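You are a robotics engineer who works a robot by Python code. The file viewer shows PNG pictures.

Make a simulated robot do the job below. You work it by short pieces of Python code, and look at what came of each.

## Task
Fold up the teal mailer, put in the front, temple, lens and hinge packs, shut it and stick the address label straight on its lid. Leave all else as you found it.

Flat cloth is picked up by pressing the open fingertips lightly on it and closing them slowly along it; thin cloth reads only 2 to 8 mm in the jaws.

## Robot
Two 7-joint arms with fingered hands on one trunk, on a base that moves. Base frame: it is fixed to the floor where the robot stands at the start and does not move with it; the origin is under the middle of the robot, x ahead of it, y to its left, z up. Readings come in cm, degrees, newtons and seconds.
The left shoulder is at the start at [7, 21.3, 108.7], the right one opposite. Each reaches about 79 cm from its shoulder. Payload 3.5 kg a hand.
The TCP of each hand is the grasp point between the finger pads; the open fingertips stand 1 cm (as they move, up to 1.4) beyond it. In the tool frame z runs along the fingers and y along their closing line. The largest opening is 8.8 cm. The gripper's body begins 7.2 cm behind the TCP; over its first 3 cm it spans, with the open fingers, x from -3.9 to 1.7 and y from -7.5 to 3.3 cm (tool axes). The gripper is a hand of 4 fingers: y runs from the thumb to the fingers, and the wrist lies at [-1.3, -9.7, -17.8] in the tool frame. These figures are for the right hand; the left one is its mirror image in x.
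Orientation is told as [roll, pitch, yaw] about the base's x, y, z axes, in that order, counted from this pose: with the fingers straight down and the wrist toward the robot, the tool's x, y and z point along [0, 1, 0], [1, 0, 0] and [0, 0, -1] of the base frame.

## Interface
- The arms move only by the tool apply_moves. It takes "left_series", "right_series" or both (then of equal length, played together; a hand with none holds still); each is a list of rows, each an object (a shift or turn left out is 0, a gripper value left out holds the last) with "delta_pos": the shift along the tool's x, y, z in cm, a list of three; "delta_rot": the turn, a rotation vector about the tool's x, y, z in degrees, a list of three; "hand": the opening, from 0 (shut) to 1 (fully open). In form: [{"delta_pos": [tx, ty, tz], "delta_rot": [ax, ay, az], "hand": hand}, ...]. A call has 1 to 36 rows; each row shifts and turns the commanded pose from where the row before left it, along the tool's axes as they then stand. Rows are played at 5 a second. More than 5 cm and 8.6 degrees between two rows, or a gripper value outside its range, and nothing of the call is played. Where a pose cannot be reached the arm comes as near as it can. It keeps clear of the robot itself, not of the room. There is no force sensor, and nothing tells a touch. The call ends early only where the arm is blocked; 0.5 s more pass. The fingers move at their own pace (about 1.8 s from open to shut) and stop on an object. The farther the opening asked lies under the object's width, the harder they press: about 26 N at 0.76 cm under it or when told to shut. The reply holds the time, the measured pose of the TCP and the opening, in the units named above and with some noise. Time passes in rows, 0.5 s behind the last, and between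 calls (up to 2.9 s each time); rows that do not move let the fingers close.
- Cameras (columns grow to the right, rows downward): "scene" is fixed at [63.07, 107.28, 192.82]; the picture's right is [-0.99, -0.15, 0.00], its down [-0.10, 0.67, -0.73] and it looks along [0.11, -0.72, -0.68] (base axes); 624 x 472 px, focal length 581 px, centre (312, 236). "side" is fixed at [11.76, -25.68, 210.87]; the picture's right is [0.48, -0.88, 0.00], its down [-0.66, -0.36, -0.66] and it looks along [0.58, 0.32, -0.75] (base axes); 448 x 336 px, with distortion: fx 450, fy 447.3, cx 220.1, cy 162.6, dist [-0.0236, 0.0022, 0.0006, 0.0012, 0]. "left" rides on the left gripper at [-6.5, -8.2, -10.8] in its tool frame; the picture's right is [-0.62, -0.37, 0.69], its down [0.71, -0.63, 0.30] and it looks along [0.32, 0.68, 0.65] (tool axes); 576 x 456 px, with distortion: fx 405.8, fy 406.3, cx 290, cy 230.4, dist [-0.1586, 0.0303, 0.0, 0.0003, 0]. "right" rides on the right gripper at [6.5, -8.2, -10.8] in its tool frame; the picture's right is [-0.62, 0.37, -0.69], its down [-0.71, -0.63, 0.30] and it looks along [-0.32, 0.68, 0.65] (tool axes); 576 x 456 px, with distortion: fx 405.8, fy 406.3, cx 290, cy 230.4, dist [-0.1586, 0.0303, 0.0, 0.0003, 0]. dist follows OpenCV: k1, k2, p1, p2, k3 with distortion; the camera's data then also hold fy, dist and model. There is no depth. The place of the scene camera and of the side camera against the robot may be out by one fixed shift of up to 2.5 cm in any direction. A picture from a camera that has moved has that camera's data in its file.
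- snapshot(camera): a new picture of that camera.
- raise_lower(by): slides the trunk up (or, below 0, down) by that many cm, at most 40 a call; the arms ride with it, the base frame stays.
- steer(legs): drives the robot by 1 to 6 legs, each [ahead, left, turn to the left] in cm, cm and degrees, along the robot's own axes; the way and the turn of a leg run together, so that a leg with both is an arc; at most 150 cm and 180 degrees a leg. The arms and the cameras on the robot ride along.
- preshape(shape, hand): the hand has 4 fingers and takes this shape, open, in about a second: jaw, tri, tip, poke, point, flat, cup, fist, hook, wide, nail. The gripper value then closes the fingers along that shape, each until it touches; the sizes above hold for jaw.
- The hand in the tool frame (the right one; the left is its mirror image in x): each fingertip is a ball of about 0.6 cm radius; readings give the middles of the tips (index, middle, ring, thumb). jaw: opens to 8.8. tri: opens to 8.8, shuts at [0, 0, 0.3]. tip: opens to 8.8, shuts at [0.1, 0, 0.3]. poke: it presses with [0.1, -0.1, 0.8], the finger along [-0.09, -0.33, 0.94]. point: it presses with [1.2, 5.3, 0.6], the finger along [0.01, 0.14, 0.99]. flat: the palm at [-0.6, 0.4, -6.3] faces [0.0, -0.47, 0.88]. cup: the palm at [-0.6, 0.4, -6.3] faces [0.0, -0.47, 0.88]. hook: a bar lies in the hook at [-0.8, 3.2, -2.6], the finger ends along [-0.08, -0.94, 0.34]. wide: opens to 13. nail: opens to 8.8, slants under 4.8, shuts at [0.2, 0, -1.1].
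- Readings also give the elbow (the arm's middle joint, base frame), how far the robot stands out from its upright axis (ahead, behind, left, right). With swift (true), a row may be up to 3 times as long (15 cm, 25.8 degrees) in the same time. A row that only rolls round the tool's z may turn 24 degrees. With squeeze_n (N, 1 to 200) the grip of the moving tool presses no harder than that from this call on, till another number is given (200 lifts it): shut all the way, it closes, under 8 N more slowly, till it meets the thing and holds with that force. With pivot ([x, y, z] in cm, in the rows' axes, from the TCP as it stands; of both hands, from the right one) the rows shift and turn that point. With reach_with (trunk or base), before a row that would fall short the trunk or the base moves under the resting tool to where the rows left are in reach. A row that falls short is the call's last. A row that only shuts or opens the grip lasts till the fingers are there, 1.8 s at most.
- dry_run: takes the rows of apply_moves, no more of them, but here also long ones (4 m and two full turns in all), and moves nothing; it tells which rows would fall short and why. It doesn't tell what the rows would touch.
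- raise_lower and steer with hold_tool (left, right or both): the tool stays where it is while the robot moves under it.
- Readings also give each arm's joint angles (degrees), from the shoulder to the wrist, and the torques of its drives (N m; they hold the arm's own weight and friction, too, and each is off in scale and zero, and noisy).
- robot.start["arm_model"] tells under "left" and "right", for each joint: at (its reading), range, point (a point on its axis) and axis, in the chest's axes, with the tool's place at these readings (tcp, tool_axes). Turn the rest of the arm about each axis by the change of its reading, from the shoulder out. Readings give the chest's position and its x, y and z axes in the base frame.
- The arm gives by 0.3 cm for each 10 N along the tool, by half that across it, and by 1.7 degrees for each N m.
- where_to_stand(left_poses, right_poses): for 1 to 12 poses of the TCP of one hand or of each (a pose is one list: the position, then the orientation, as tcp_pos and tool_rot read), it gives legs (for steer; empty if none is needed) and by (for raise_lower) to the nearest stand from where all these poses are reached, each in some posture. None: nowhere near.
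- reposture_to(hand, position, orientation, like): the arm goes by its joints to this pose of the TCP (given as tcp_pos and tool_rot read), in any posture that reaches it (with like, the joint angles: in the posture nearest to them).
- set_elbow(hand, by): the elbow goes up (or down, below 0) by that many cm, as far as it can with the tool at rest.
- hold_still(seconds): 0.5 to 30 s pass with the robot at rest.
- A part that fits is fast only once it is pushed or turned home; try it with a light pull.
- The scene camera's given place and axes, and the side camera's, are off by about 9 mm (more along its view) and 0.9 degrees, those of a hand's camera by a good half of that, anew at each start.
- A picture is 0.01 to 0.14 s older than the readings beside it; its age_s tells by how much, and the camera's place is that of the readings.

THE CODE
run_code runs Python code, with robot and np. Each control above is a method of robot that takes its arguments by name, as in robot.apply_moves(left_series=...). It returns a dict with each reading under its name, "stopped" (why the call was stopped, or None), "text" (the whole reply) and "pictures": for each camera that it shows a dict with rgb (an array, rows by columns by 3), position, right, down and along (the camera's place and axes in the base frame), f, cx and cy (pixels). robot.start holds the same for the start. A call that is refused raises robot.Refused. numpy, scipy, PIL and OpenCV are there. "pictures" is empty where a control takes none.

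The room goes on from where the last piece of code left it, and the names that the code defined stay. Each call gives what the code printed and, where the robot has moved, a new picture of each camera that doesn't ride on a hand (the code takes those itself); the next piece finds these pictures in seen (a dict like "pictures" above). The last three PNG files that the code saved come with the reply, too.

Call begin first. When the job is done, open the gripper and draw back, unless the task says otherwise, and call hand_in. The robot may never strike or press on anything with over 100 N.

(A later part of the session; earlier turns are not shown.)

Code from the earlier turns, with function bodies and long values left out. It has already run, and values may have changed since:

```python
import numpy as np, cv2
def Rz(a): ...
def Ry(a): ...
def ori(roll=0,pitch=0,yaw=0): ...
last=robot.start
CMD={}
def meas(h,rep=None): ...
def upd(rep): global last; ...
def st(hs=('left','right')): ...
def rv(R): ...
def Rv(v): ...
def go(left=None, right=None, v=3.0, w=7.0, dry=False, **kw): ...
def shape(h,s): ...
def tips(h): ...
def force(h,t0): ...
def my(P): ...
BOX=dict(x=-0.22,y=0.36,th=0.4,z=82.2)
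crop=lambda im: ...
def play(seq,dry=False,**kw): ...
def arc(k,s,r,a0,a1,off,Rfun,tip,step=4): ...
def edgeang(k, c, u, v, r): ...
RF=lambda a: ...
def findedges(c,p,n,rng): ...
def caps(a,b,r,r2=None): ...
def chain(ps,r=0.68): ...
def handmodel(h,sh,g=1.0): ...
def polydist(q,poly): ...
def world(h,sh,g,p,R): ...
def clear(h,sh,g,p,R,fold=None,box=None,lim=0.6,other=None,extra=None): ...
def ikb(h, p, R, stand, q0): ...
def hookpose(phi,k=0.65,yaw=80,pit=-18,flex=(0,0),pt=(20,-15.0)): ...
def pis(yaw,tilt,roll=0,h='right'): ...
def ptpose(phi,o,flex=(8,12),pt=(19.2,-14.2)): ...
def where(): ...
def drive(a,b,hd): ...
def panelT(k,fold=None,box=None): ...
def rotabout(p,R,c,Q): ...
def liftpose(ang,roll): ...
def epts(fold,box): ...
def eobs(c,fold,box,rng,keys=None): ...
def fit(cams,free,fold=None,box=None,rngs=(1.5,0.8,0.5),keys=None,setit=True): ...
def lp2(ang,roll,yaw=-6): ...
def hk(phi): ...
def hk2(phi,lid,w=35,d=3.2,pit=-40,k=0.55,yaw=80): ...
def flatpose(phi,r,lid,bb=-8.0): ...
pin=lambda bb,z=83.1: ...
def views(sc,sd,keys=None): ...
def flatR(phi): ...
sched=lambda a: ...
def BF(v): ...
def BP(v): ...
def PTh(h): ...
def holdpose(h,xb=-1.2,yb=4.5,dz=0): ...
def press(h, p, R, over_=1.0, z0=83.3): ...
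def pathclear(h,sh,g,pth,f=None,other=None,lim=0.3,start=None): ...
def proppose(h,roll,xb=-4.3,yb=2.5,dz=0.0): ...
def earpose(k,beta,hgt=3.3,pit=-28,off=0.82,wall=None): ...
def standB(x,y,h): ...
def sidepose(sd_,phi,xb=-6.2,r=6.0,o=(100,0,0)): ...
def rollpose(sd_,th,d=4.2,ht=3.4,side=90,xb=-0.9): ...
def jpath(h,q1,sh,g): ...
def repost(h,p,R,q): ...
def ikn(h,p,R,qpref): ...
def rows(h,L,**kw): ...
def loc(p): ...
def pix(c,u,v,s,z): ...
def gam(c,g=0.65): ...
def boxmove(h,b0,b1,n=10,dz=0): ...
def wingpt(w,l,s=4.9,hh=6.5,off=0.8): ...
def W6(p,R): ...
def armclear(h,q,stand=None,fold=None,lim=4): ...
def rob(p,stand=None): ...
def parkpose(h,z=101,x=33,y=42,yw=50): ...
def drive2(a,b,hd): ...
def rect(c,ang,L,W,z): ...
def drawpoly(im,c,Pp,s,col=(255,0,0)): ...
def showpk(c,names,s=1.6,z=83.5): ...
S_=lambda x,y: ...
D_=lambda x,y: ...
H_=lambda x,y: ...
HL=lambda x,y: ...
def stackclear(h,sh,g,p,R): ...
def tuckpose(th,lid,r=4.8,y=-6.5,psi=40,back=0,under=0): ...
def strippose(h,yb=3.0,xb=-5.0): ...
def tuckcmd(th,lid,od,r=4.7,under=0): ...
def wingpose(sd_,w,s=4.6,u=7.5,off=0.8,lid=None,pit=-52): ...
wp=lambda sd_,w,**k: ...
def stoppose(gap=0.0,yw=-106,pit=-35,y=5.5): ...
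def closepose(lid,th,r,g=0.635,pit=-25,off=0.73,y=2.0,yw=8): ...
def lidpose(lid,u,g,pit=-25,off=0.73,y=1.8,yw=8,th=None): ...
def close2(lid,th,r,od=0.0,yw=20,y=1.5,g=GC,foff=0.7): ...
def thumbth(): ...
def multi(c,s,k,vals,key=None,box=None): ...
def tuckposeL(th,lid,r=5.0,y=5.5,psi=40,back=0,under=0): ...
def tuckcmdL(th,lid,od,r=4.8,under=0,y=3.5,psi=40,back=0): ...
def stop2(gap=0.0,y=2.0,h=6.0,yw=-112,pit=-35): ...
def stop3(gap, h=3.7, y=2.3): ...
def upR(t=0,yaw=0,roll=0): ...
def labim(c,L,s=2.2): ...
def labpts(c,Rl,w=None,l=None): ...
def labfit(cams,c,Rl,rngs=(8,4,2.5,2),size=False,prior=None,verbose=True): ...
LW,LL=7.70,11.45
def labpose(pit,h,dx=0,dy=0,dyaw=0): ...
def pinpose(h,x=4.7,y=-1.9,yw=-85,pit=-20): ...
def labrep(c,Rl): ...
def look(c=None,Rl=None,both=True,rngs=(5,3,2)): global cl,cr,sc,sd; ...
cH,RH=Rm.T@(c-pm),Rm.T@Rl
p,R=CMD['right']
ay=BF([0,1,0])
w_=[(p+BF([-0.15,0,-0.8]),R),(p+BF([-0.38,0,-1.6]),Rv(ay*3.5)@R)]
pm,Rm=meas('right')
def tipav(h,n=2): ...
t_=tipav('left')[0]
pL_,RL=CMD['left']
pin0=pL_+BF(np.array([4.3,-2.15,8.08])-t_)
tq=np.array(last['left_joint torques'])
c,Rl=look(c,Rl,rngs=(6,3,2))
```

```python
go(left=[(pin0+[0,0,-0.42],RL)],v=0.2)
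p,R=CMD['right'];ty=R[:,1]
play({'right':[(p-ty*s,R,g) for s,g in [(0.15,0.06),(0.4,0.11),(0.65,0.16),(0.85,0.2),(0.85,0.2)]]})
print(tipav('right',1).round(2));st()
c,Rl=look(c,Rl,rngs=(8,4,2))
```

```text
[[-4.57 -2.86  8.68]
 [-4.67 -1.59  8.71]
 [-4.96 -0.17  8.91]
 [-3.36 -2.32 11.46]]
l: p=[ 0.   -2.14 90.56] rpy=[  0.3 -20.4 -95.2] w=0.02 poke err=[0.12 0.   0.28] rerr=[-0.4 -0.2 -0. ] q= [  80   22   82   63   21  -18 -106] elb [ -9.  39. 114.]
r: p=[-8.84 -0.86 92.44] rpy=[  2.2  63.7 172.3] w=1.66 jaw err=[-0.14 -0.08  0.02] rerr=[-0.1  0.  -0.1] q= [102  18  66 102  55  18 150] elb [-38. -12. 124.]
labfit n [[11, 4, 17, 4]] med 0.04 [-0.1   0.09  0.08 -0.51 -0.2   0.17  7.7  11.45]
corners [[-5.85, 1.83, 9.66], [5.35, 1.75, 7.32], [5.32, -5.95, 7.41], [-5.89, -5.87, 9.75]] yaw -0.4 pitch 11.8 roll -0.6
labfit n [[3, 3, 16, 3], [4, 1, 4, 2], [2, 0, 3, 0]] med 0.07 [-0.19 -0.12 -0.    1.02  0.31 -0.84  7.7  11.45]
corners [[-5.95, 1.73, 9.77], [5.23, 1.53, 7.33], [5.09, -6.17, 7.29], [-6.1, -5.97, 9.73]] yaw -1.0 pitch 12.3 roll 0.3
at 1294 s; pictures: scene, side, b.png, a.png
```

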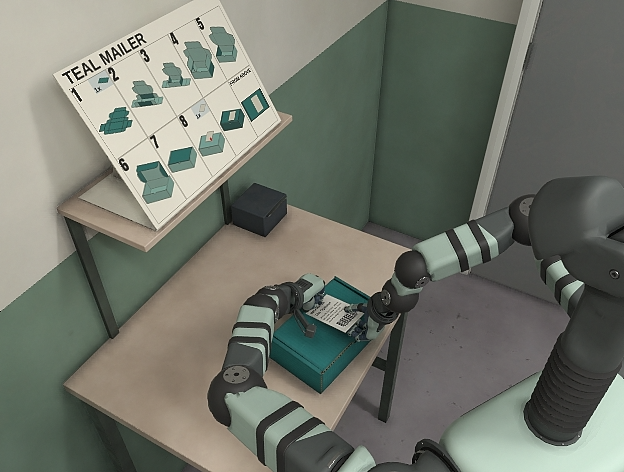

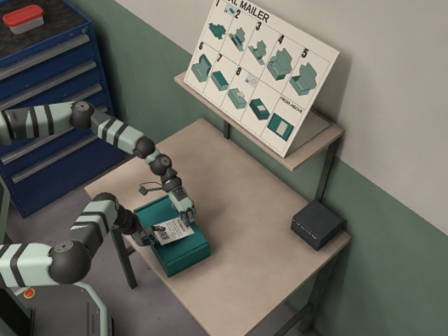

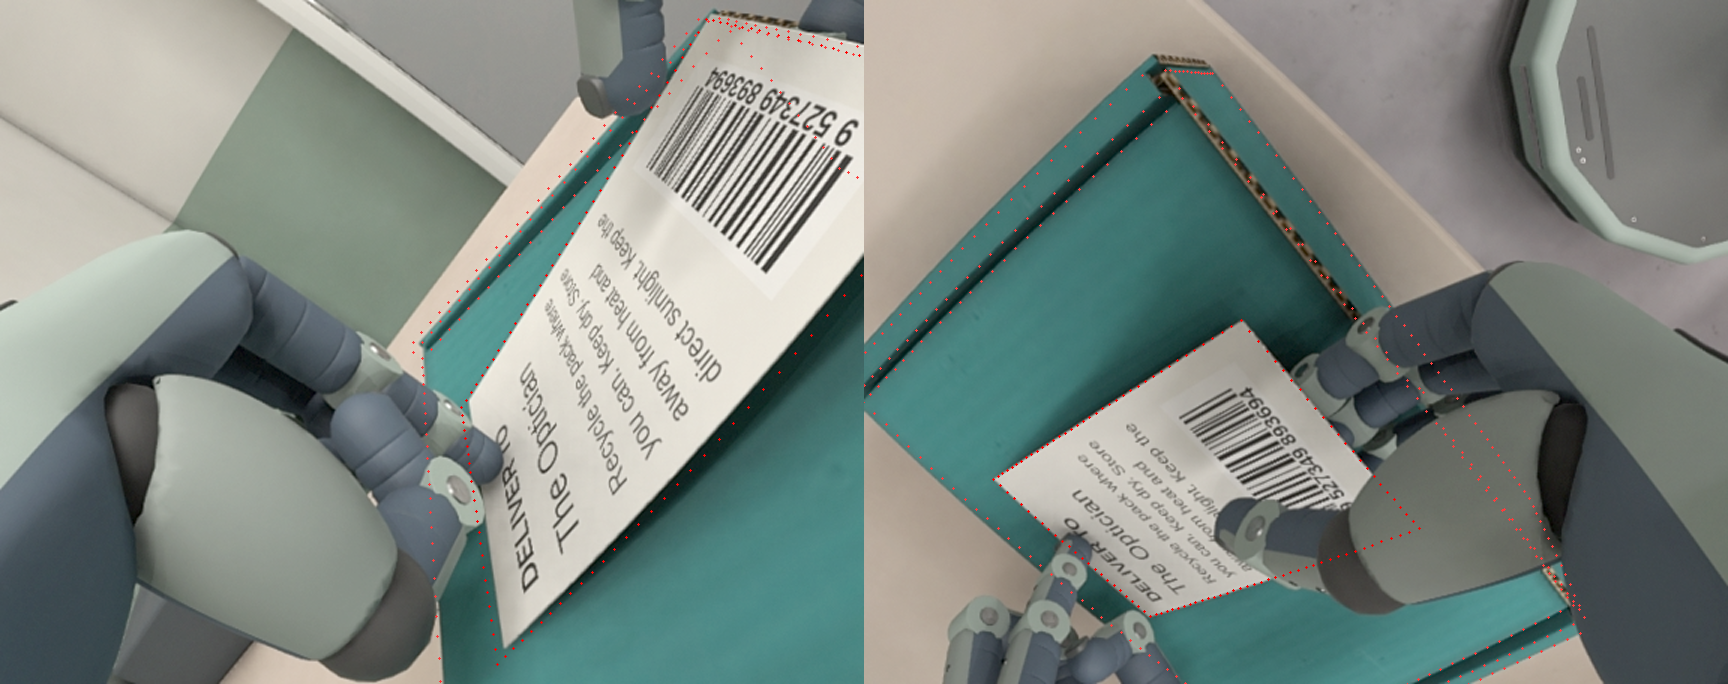

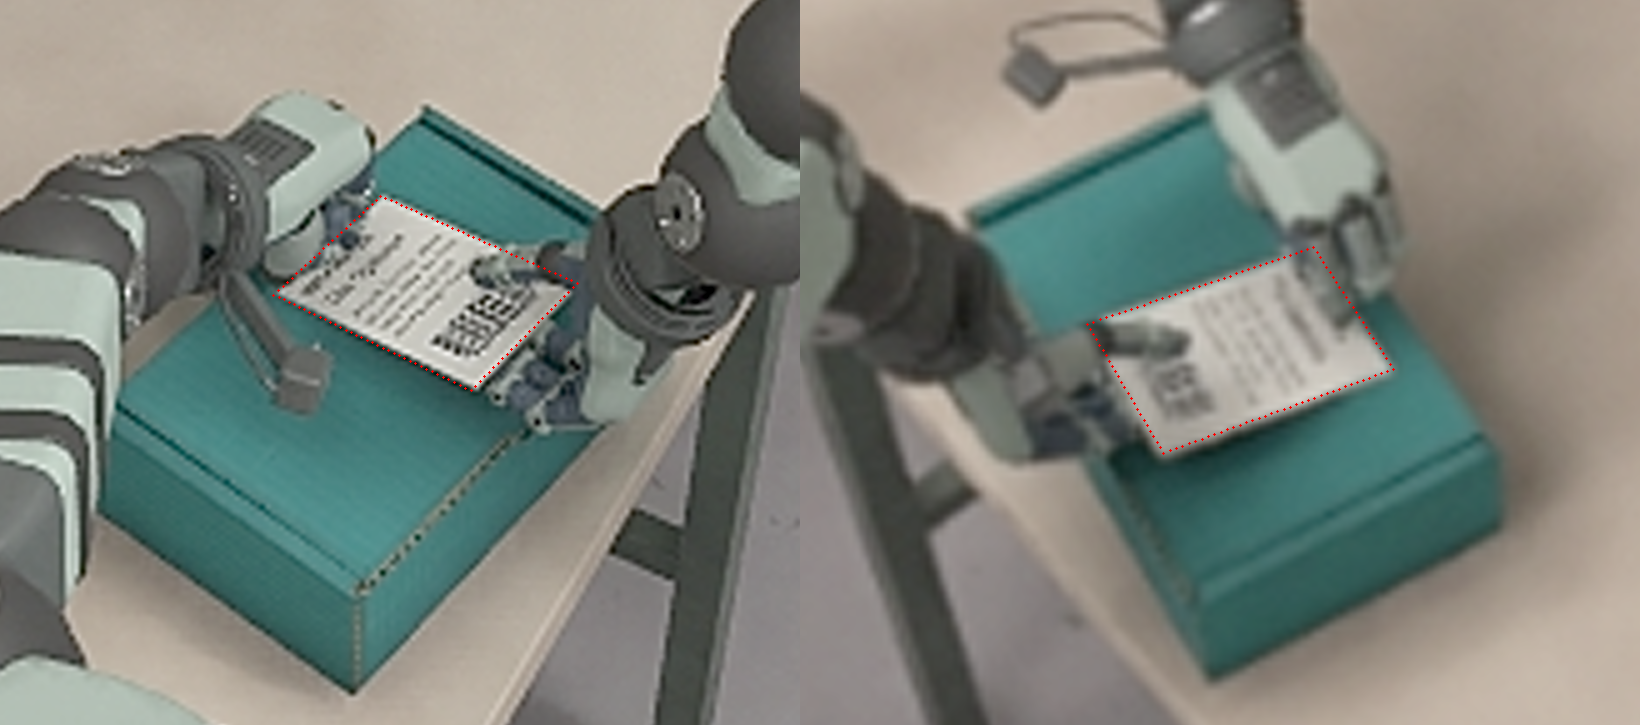

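```python
p,R=CMD['right'];pw0=p.copy()
go(right=[(p+BF([-0.9,0,0]),R)],v=0.15)
print(tipav('right',1).round(2))
c,Rl=look(c,Rl,rngs=(8,4,2))
```

```text
[[-5.45 -2.94  8.77]
 [-5.56 -1.67  8.8 ]
 [-5.85 -0.25  9.  ]
 [-4.25 -2.4  11.56]]
labfit n [[13, 5, 17, 6]] med 0.04 [ 0.08  0.04 -0.12 -0.   -1.04 -0.15  7.7  11.45]
corners [[-5.79, 1.89, 9.46], [5.45, 1.79, 7.31], [5.4, -5.91, 7.38], [-5.85, -5.81, 9.52]] yaw -0.5 pitch 10.8 roll -0.5
labfit n [[5, 3, 17, 6], [4, 0, 5, 3], [4, 0, 3, 0]] med 0.07 [-0.18 -0.13 -0.08  0.66  0.22 -0.01  7.7  11.45]
corners [[-5.94, 1.72, 9.46], [5.3, 1.64, 7.25], [5.24, -6.06, 7.23], [-6.0, -5.98, 9.44]] yaw -0.4 pitch 11.1 roll 0.1
at 1296 s; pictures: scene, side, b.png, a.png
```

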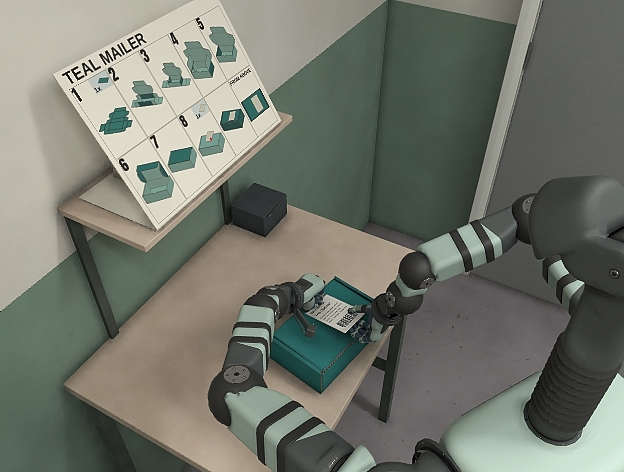

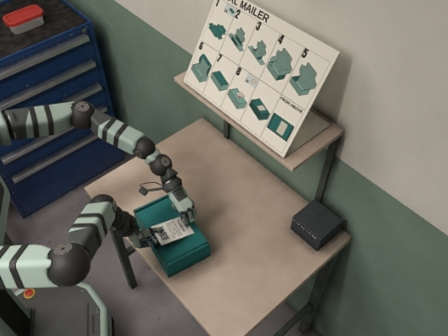

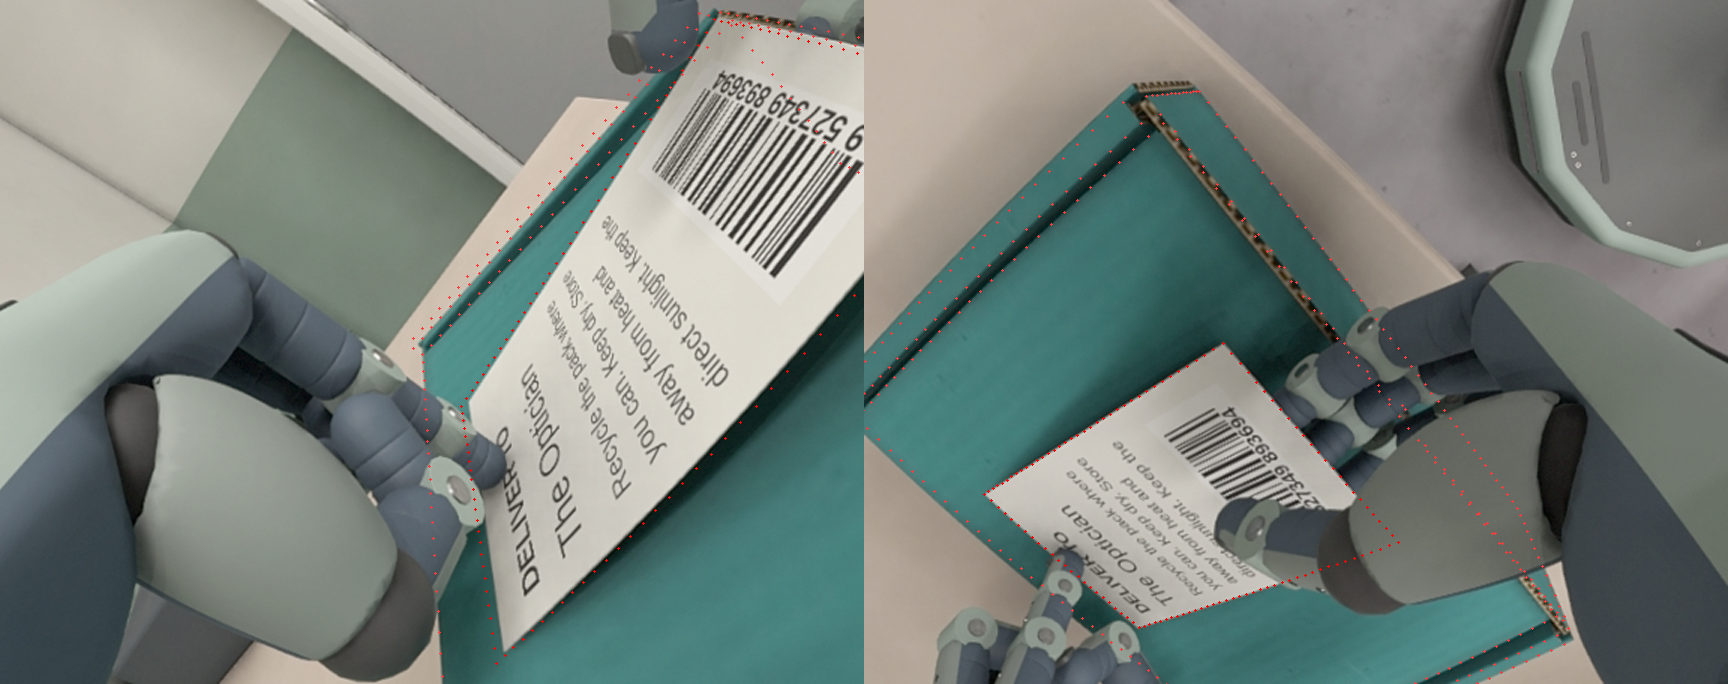

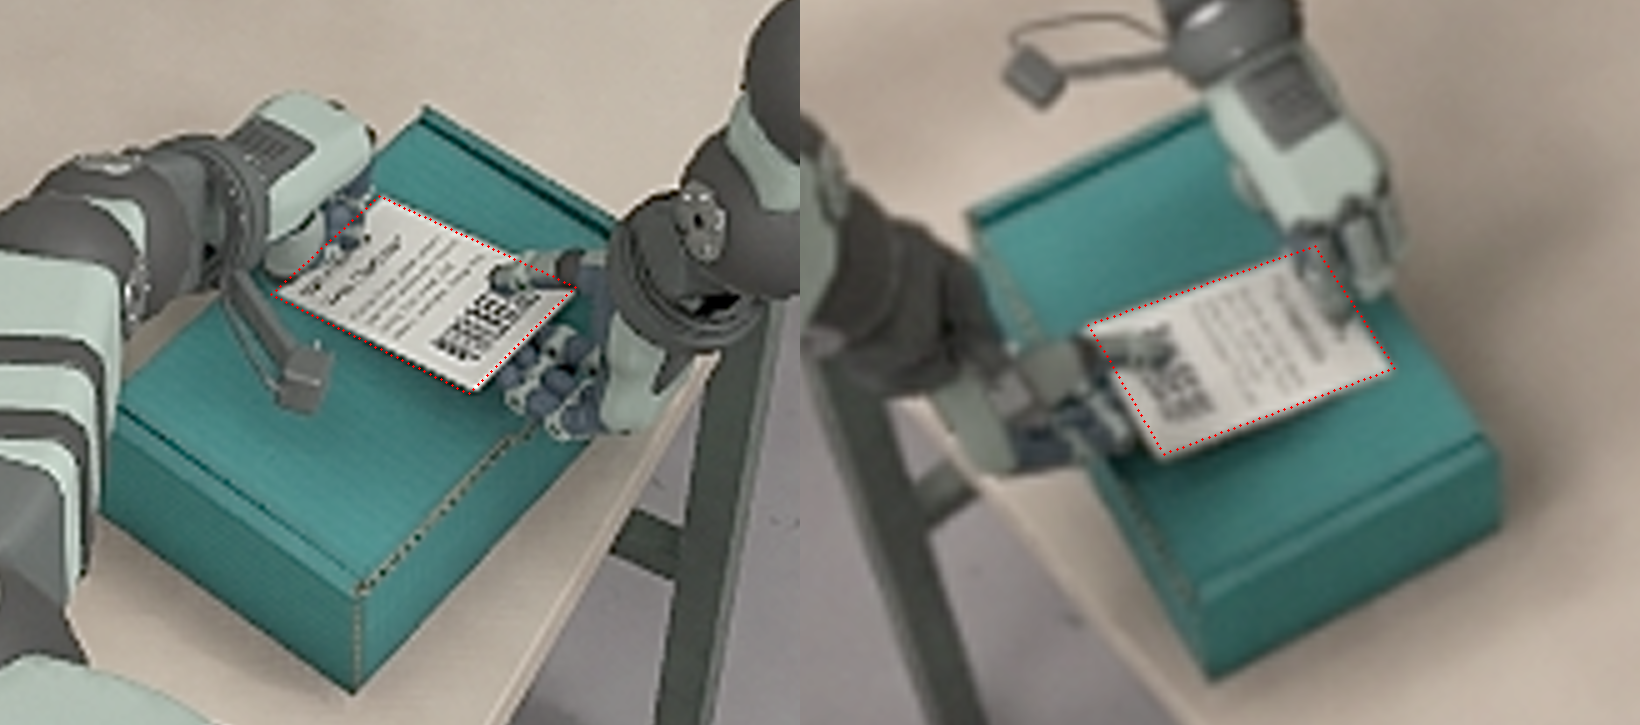

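```python
go(right=[(pw0+BF([-2.2,0,-0.25]),R)],v=0.15)
go(right=[(pw0+BF([-3.5,0,0.3]),R)],v=0.5)
print(tipav('right',1).round(2));st()
Rl=Rz(BOX['th'])@Ry(-1);c=BP([5.4,-2.1,7.35])-Rl[:,0]*LL/2
c,Rl=look(c,Rl,rngs=(10,5,3,2))
```

```text
[[-7.94 -2.87  9.04]
 [-8.04 -1.4   9.05]
 [-8.34 -0.18  9.27]
 [-6.74 -2.33 11.83]]
l: p=[-0.01 -2.13 90.32] rpy=[  0.1 -20.3 -95.3] w=0.02 poke err=[0.11 0.02 0.04] rerr=[-0.3 -0.1 -0.2] q= [  80   22   82   63   21  -18 -106] elb [ -8.  38. 114.]
r: p=[-12.17  -0.28  92.8 ] rpy=[  2.3  63.8 172.4] w=1.62 jaw err=[-0.02 -0.11  0.08] rerr=[-0.1 -0.1 -0.1] q= [103  21  65 112  57  21 156] elb [-39. -13. 125.]
labfit n [[14, 4, 18, 5]] med 0.05 [ 0.04  0.26 -0.13 -0.61 -0.84 -0.77  7.7  11.45]
corners [[-6.0, 2.09, 6.89], [5.44, 1.94, 7.28], [5.33, -5.76, 7.34], [-6.11, -5.61, 6.95]] yaw -0.8 pitch -1.9 roll -0.4
labfit n [[13, 2, 19, 3], [7, 3, 6, 3], [6, 2, 6, 0]] med 0.1 [-0.28 -0.17  0.12  1.22  0.1   0.43  7.7  11.45]
corners [[-6.28, 1.83, 7.13], [5.17, 1.76, 7.45], [5.12, -5.94, 7.35], [-6.33, -5.87, 7.03]] yaw -0.4 pitch -1.6 roll 0.7
at 1300 s; pictures: scene, side, b.png, a.png
```

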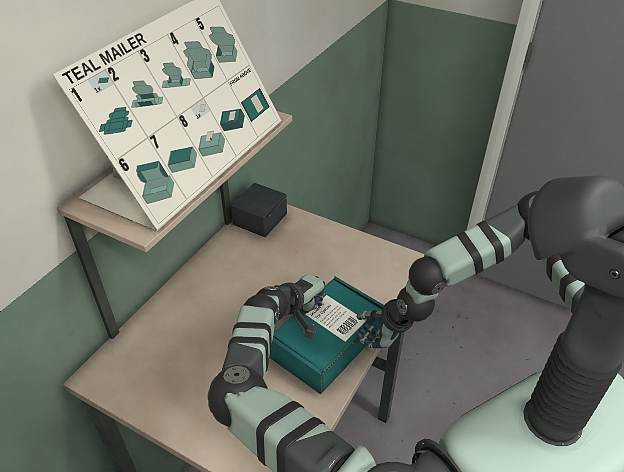

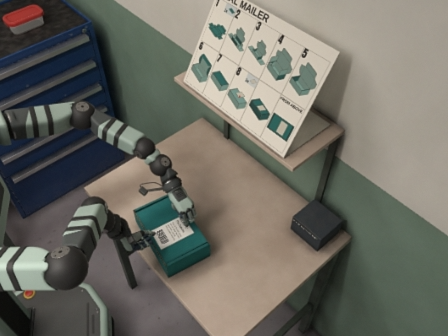

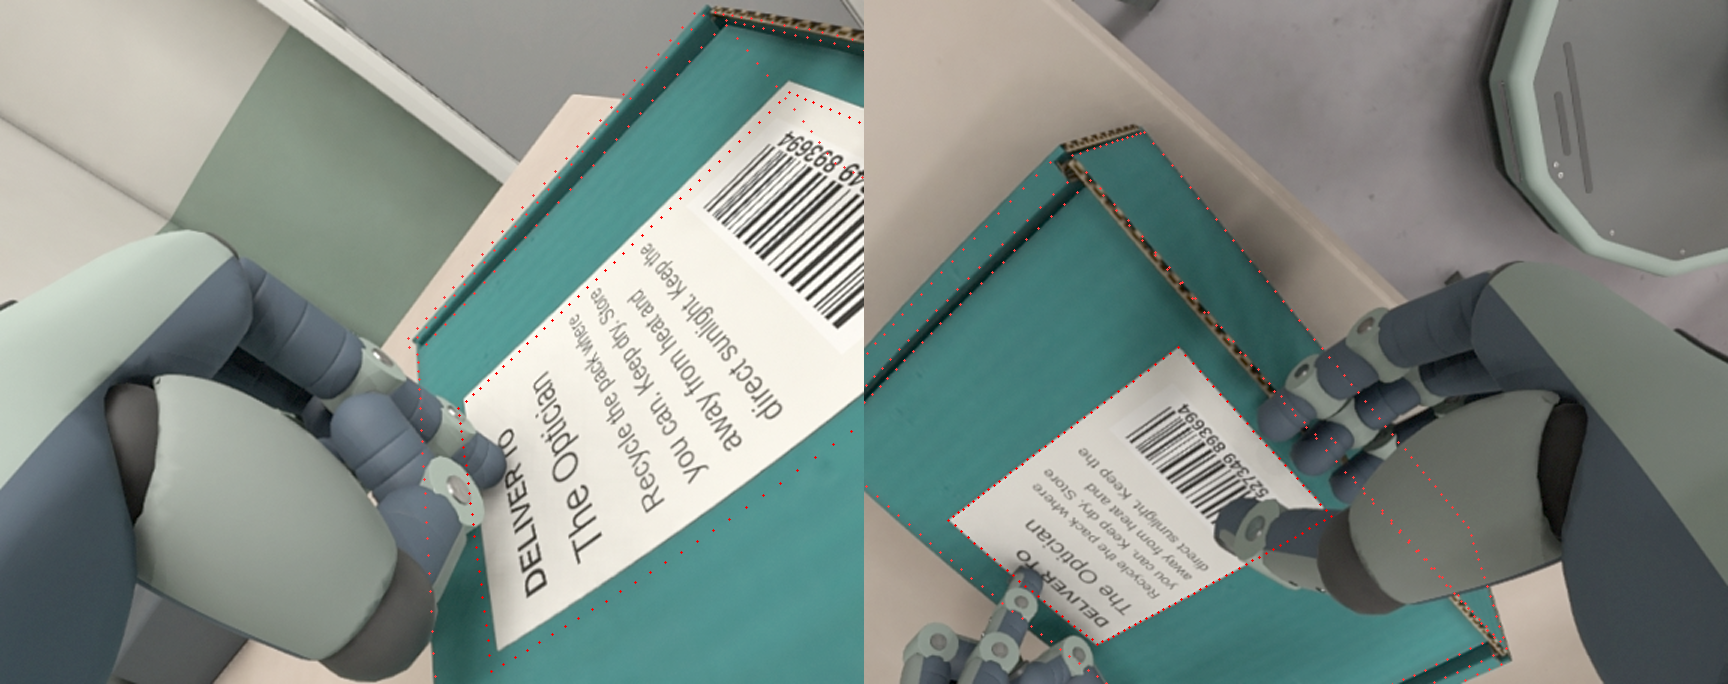

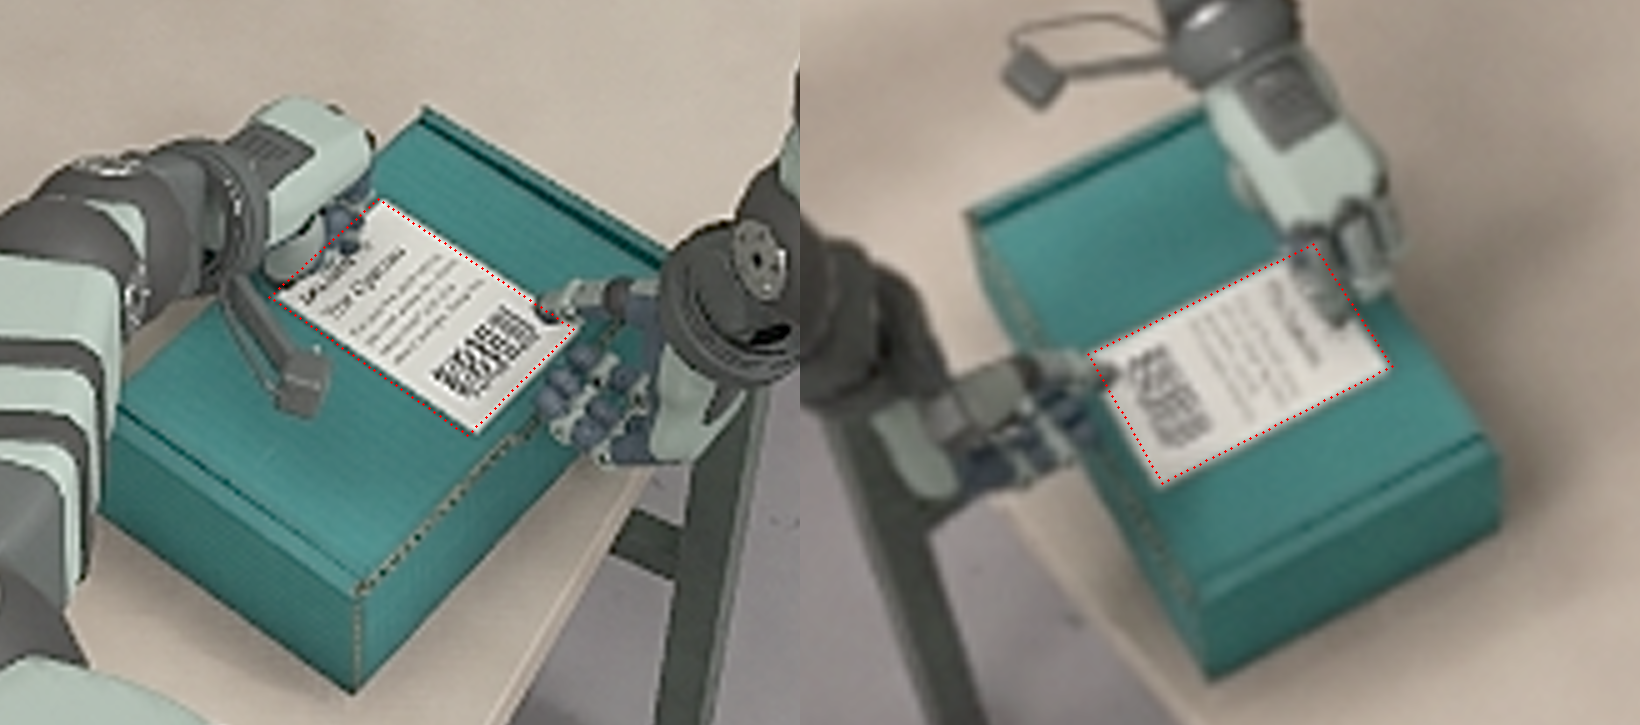

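```python
p,R=CMD['right']
w_=[(p+BF([-1,0,3]),R,0.3),(BP([-9,-15,17]),upR(20,BOX['th']-12),0.5)]
print(pathclear('right','jaw',0.4,w_,lim=0.5),go(right=w_,dry=True)[:60])
go(right=w_,v=2,w=5)
tipoff=tipav('left')[0]-loc(meas('left')[0]);print('tipoff',tipoff.round(2))
def zl(x): return 7.40+(x-5.3)*0.03
def ppose(x,y,h): return BP(np.array([x,y,zl(x)+0.6+h])-tipoff)+[0,0,0.18],RL
def dab(x,y,od=0.7,T=1.0):
    p=CMD['left'][0];go(left=[(np.r_[p[:2],ppose(x,y,1.3)[0][2]],RL),ppose(x,y,1.3),ppose(x,y,0.5)],v=1.5)
    tq=np.array(last['left_joint torques']);e0=(meas('left')[0]-CMD['left'][0])[2]
    go(left=[ppose(x,y,-od)],v=0.3);upd(robot.hold_still(seconds=T))
    print((x,y),'F',force('left',tq).round(1),'give',round((meas('left')[0]-CMD['left'][0])[2]-e0,2),loc(tips('left')[0]).round(2))
    go(left=[ppose(x,y,1.3)],v=0.7)
print(clear('left','poke',1,*ppose(-5,-4.8,0),lim=3,other=('right','jaw',0.5,*w_[-1][:2])))
dab(-0.4,-2.0,T=2)
c,Rl=look(c,Rl,rngs=(10,5,3,2))
```

```text
[] every row is in reach
right fingertips at the last pose, as 
tipoff [-0.21 -0.12 -0.25]
index/lid:0.1 thumb/lid:1.7 index/tuck:2.0 index/F:2.1 thumb/F:2.1 thumb/tuck:2.1 middle/lid:2.7 thenar/lid:2.7 thenar/F:2.9 thenar/tuck:2.9
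(-0.4, -2.0) F [-0.8 -0.8  3.3] give 0.51 [-0.43 -2.02  7.71]
labfit n [0] med 0.0 [-0.    0.   -0.   -0.    0.    0.    7.7  11.45]
corners [[-6.0, 2.09, 6.89], [5.44, 1.94, 7.28], [5.33, -5.76, 7.34], [-6.11, -5.61, 6.95]] yaw -0.8 pitch -1.9 roll -0.4
labfit n [[13, 0, 13, 22], [5, 2, 5, 8], [4, 0, 5, 8]] med 0.07 [-0.23 -0.14  0.11  1.4  -0.01  0.35  7.7  11.45]
corners [[-6.23, 1.88, 7.12], [5.22, 1.79, 7.46], [5.16, -5.91, 7.34], [-6.28, -5.82, 7.0]] yaw -0.4 pitch -1.7 roll 0.9
at 1309 s; pictures: scene, side, b.png, a.png
```

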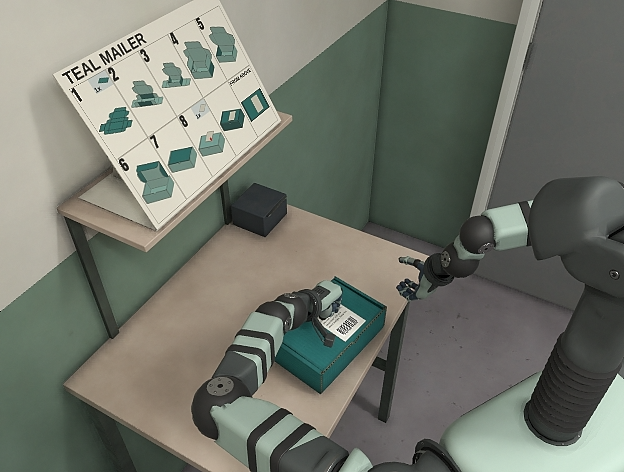

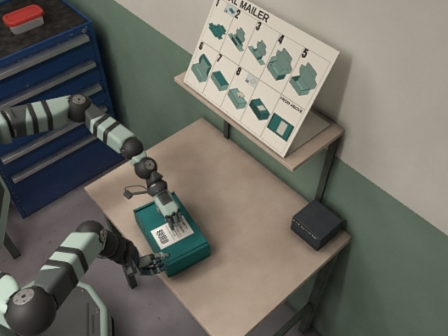

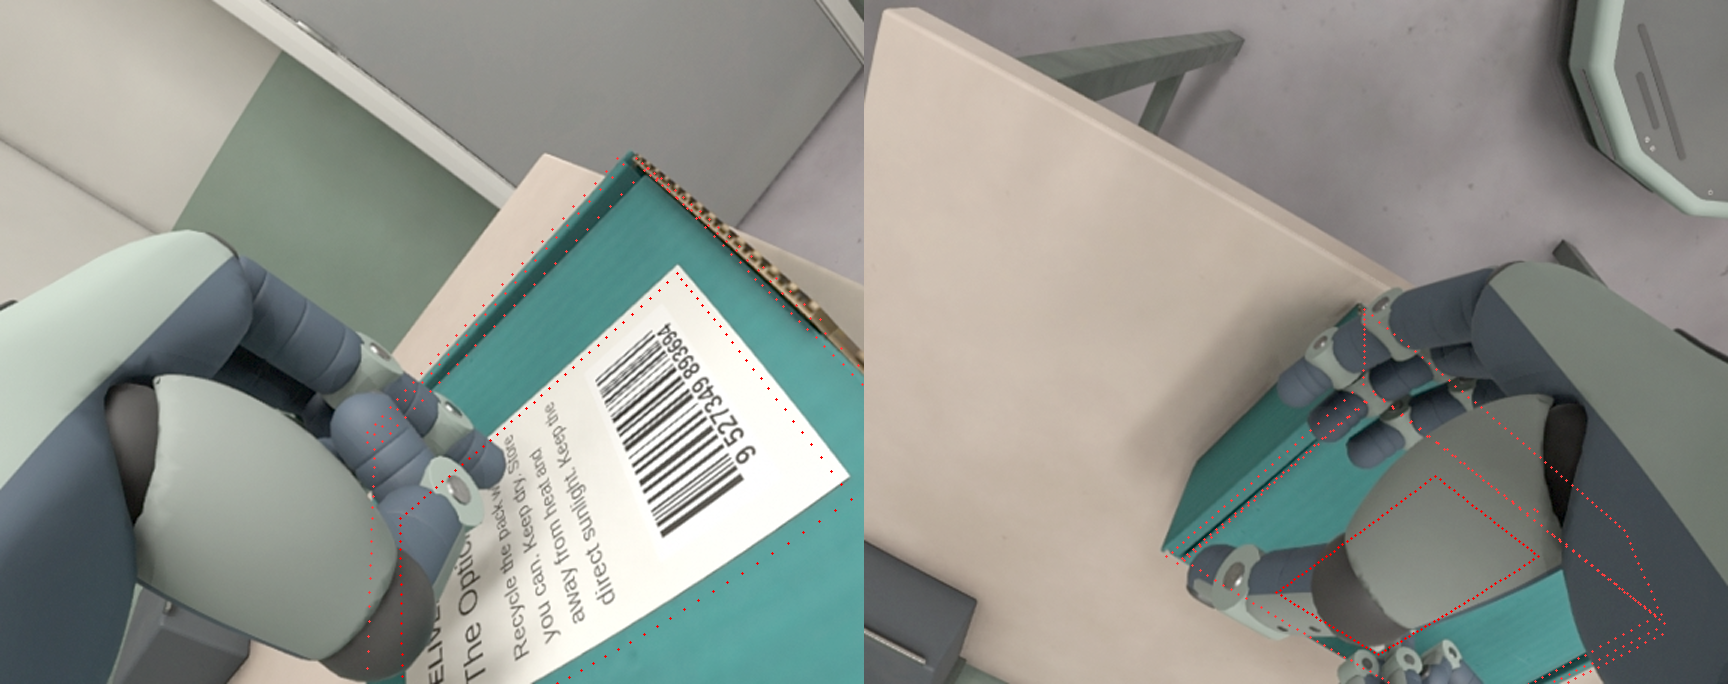

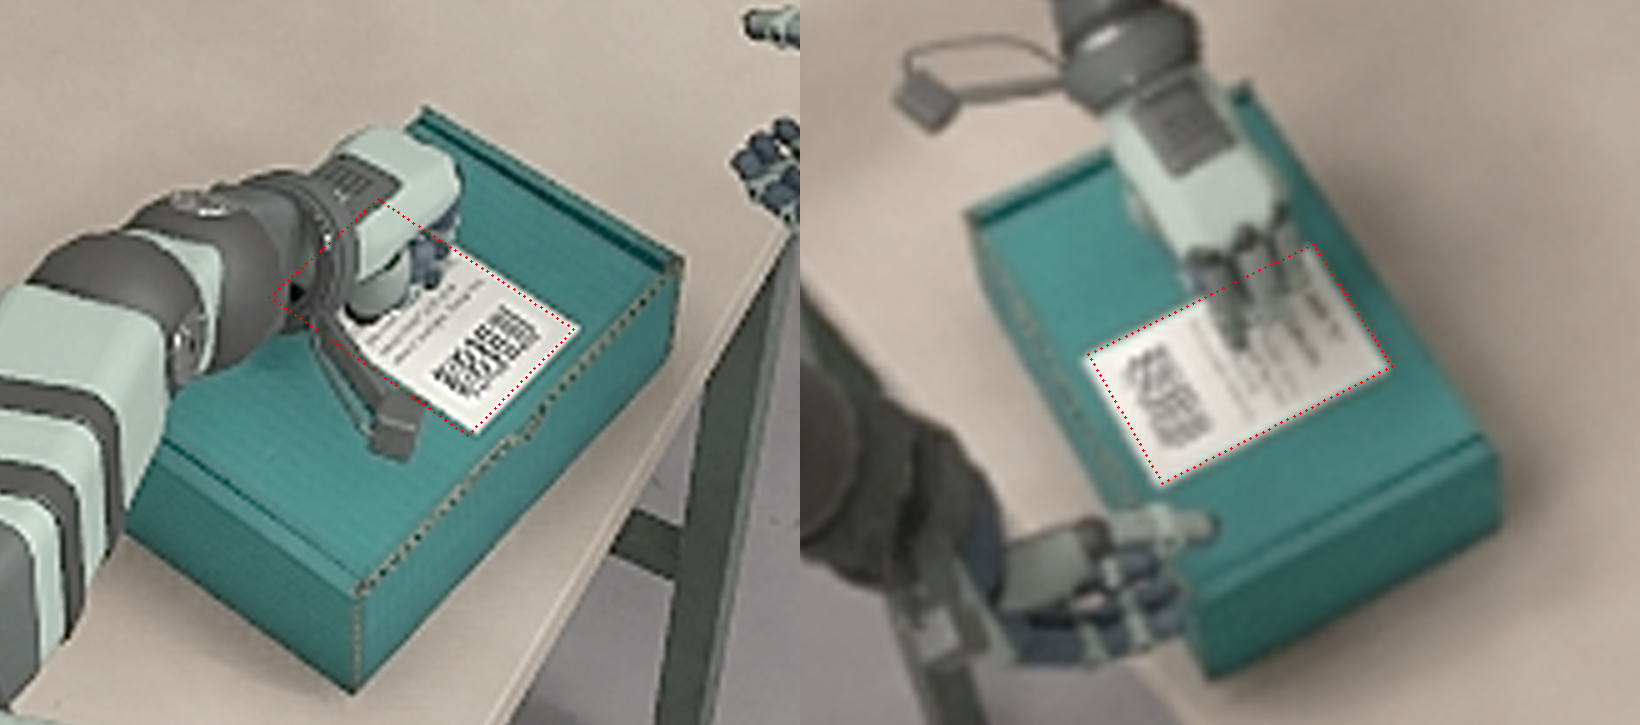

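```python
for x,y in [(-5.0,0.7),(-5.0,-2.0),(-5.0,-4.7),(-2.7,-3.4),(-0.4,-4.7),(1.9,-3.4),(4.2,-4.7),(4.2,-2.0),(4.2,0.7),(1.9,-0.6),(-0.4,0.7),(-2.7,-0.6)]:
    dab(x,y,od=0.9,T=1.0)
dab(-0.4,-2.0,od=1.2,T=3.0)
c,Rl=look(c,Rl,rngs=(10,5,3,2))
```

```text
(-5.0, 0.7) F [ 0.7 -0.9  6.3] give 0.65 [-4.93  0.77  7.6 ]
(-5.0, -2.0) F [ 1.3 -2.4  5.1] give 0.66 [-5.04 -2.04  7.67]
(-5.0, -4.7) F [-0.5  2.   7.3] give 0.37 [-4.93 -4.7   7.57]
(-2.7, -3.4) F [-1.   1.   6.9] give 0.59 [-2.73 -3.35  7.66]
(-0.4, -4.7) F [-0.5 -2.3  5.7] give 0.47 [-0.43 -4.8   7.63]
(1.9, -3.4) F [-0.1 -0.7  4.7] give 0.49 [ 1.91 -3.37  7.88]
(4.2, -4.7) F [ 1.  -0.5  4.7] give 0.63 [ 4.17 -4.57  7.9 ]
(4.2, -2.0) F [-1.3  2.3  6.6] give 0.45 [ 4.25 -2.09  7.79]
(4.2, 0.7) F [-0.3 -0.5  5.5] give 0.59 [4.32 0.81 7.85]
(1.9, -0.6) F [-1.2  3.   6.7] give 0.42 [ 1.75 -0.49  7.62]
(-0.4, 0.7) F [-1.4  2.7  5.8] give 0.34 [-0.59  0.99  7.68]
(-2.7, -0.6) F [0.3 1.3 5.6] give 0.46 [-2.81 -0.11  7.61]
(-0.4, -2.0) F [ 0.  -2.7  6.2] give 0.75 [-0.38 -1.98  7.64]
labfit n [[1, 0, 0, 0]] med 0.01 [-0.01 -0.06 -0.06 -0.07  0.15 -0.14  7.7  11.45]
corners [[-5.99, 2.04, 6.84], [5.45, 1.86, 7.2], [5.33, -5.83, 7.27], [-6.12, -5.66, 6.91]] yaw -0.9 pitch -1.8 roll -0.5
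labfit n [[15, 0, 15, 22], [5, 2, 5, 8], [4, 0, 7, 8]] med 0.06 [-0.26  0.01  0.1   1.58 -0.22  0.53  7.7  11.45]
corners [[-6.29, 1.96, 7.05], [5.15, 1.88, 7.4], [5.1, -5.82, 7.26], [-6.34, -5.74, 6.91]] yaw -0.4 pitch -1.7 roll 1.0
at 1374 s; pictures: scene, side, b.png, a.png
```

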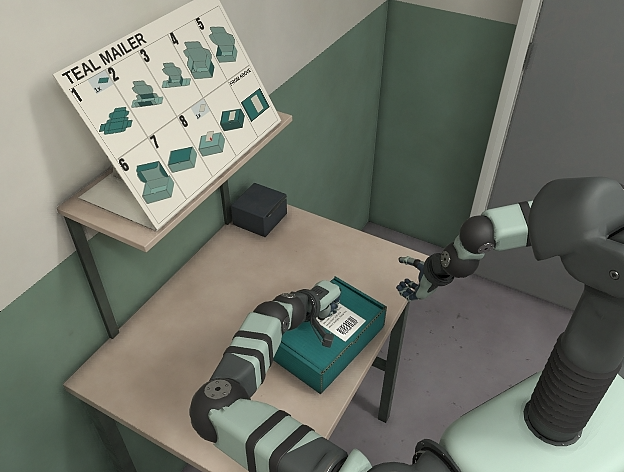

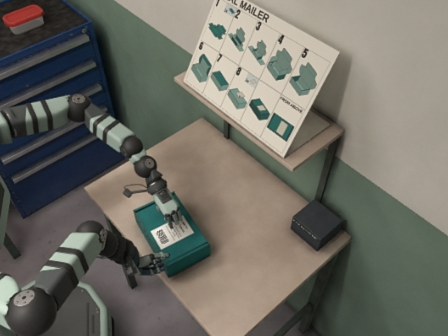

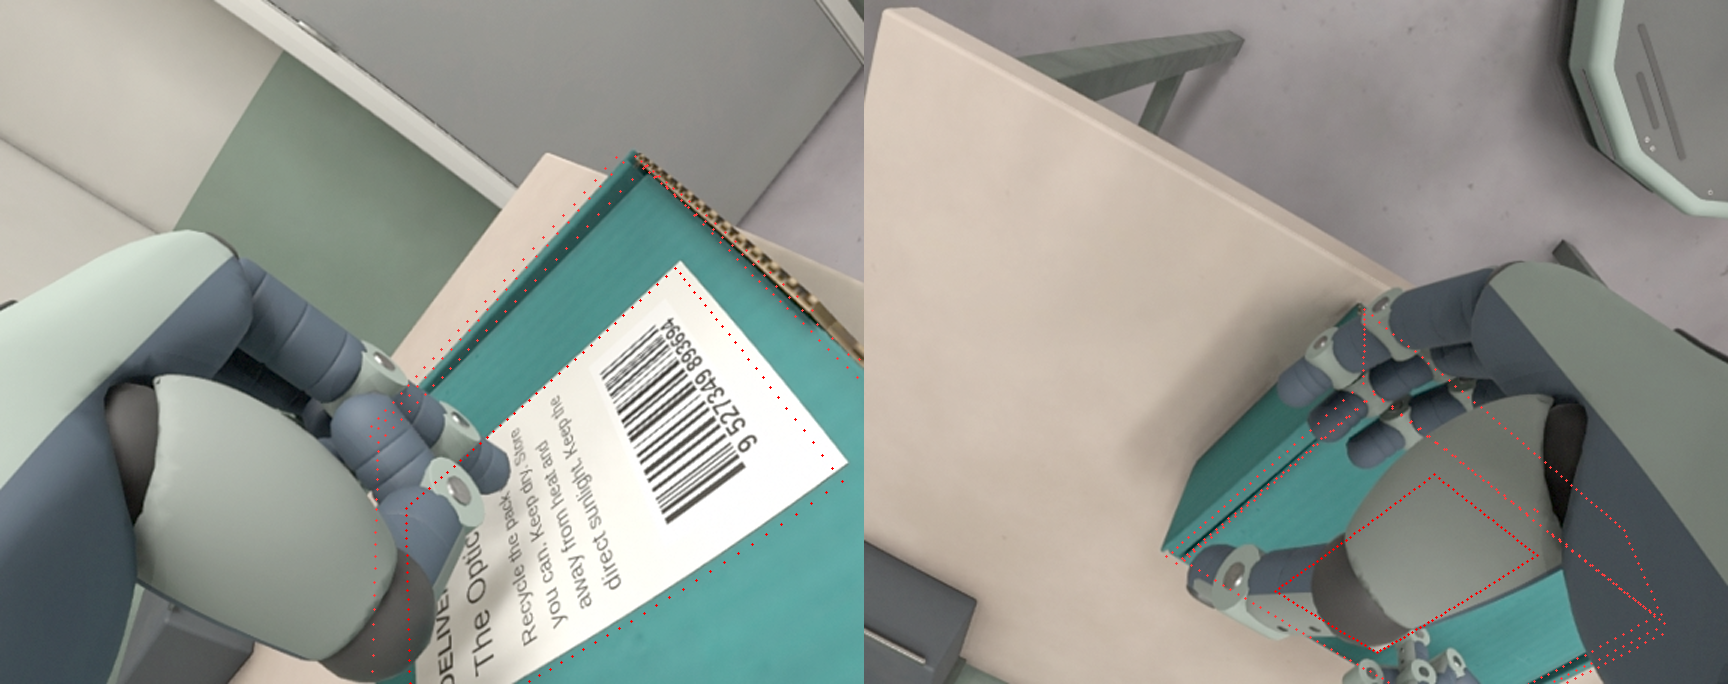

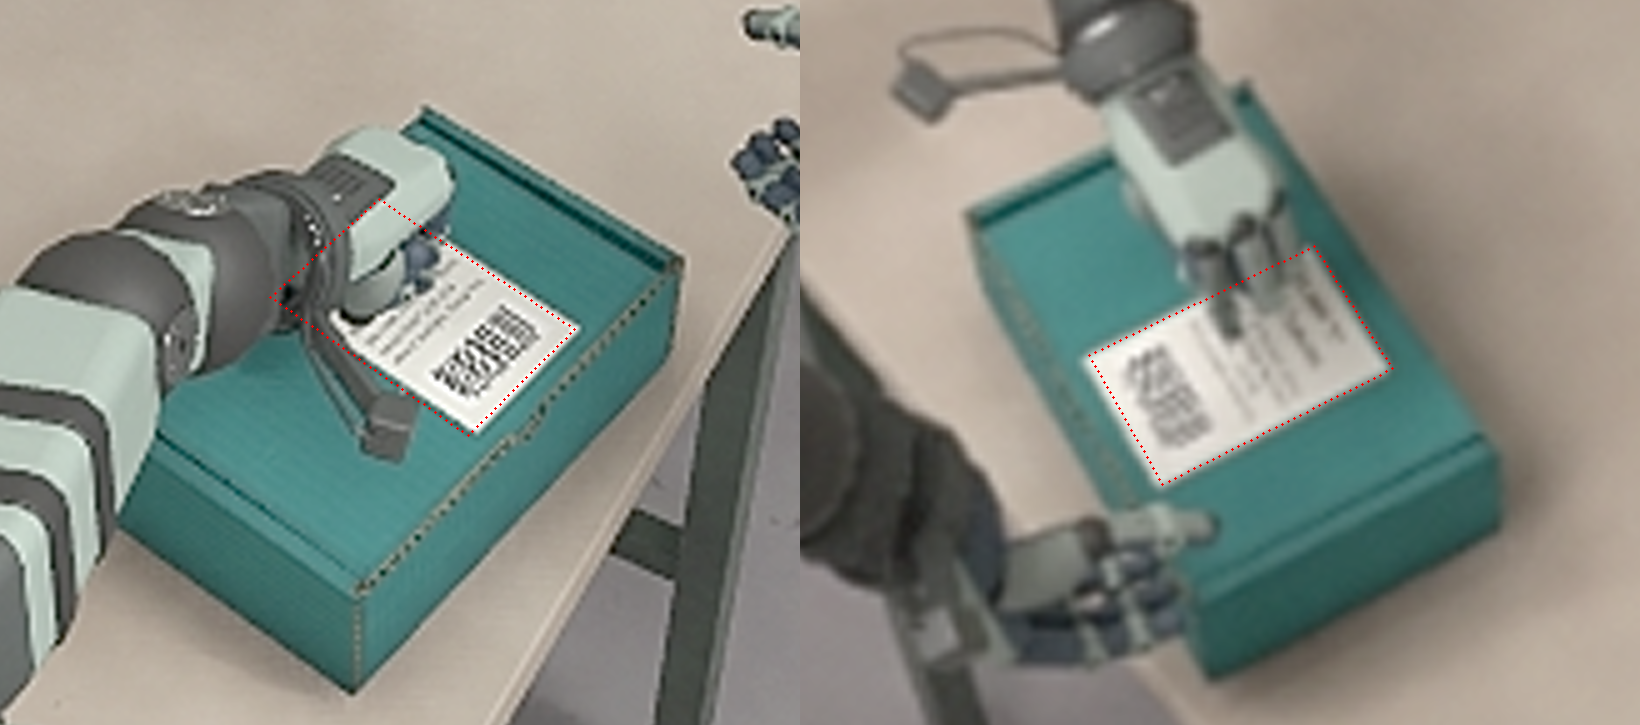

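```python
go(left=[(CMD['left'][0]+[0,0,5],RL)],v=2)
shape('left','jaw')
RJ=Rz(BOX['th'])@ori(0,0,-90)
def jpose(x,y,h): return BP([x-0.6,y,zl(x)+0.6+0.28+h])+[0,0,0.18],RJ
w_=[(*jpose(-0.4,-2,5),0.32)]
print(go(left=w_+[jpose(-3.8,-2,-1),jpose(3,-2,-1)],dry=True)[:40],clear('left','jaw',0.32,*jpose(-3.8,-2,0),lim=2,other=('right','jaw',0.5,*CMD['right'])))
go(left=w_,v=2,w=5)
def jdab(x,y,od=1.3,T=2.0):
    go(left=[jpose(x,y,1.5),jpose(x,y,0.5)],v=1.5)
    tq=np.array(last['left_joint torques']);e0=(meas('left')[0]-CMD['left'][0])[2]
    go(left=[jpose(x,y,-od)],v=0.3);upd(robot.hold_still(seconds=T))
    print((x,y),'F',force('left',tq).round(1),'give',round((meas('left')[0]-CMD['left'][0])[2]-e0,2),loc(tips('left')).round(1).tolist())
    go(left=[jpose(x,y,1.5)],v=0.7)
jdab(-0.4,-2.0)
c,Rl=look(c,Rl,rngs=(10,5,3,2))
```

```text
every row is in reach
left fingertips at middle/lid:-0.1 index/lid:0.0 thumb/lid:0.1 ring/lid:0.2
(-0.4, -2.0) F [ 1.2  0.9 14. ] give 1.22 [[-1.6, -3.9, 7.8], [-0.2, -3.9, 7.8], [1.2, -4.0, 8.2], [-1.1, 0.1, 7.8]]
labfit n [[1, 0, 0, 0]] med 0.0 [ 0.    0.    0.    0.01 -0.01  0.01  7.7  11.45]
corners [[-5.99, 2.05, 6.84], [5.45, 1.87, 7.2], [5.33, -5.83, 7.27], [-6.12, -5.65, 6.91]] yaw -0.9 pitch -1.8 roll -0.5
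labfit n [[14, 0, 8, 22], [8, 1, 4, 8], [4, 1, 4, 8]] med 0.09 [-0.2  -0.03  0.1   1.76 -0.6   0.62  7.7  11.45]
corners [[-6.23, 1.92, 7.04], [5.21, 1.86, 7.45], [5.17, -5.84, 7.28], [-6.27, -5.77, 6.86]] yaw -0.3 pitch -2.1 roll 1.3
at 1385 s; pictures: scene, side, b.png, a.png
```

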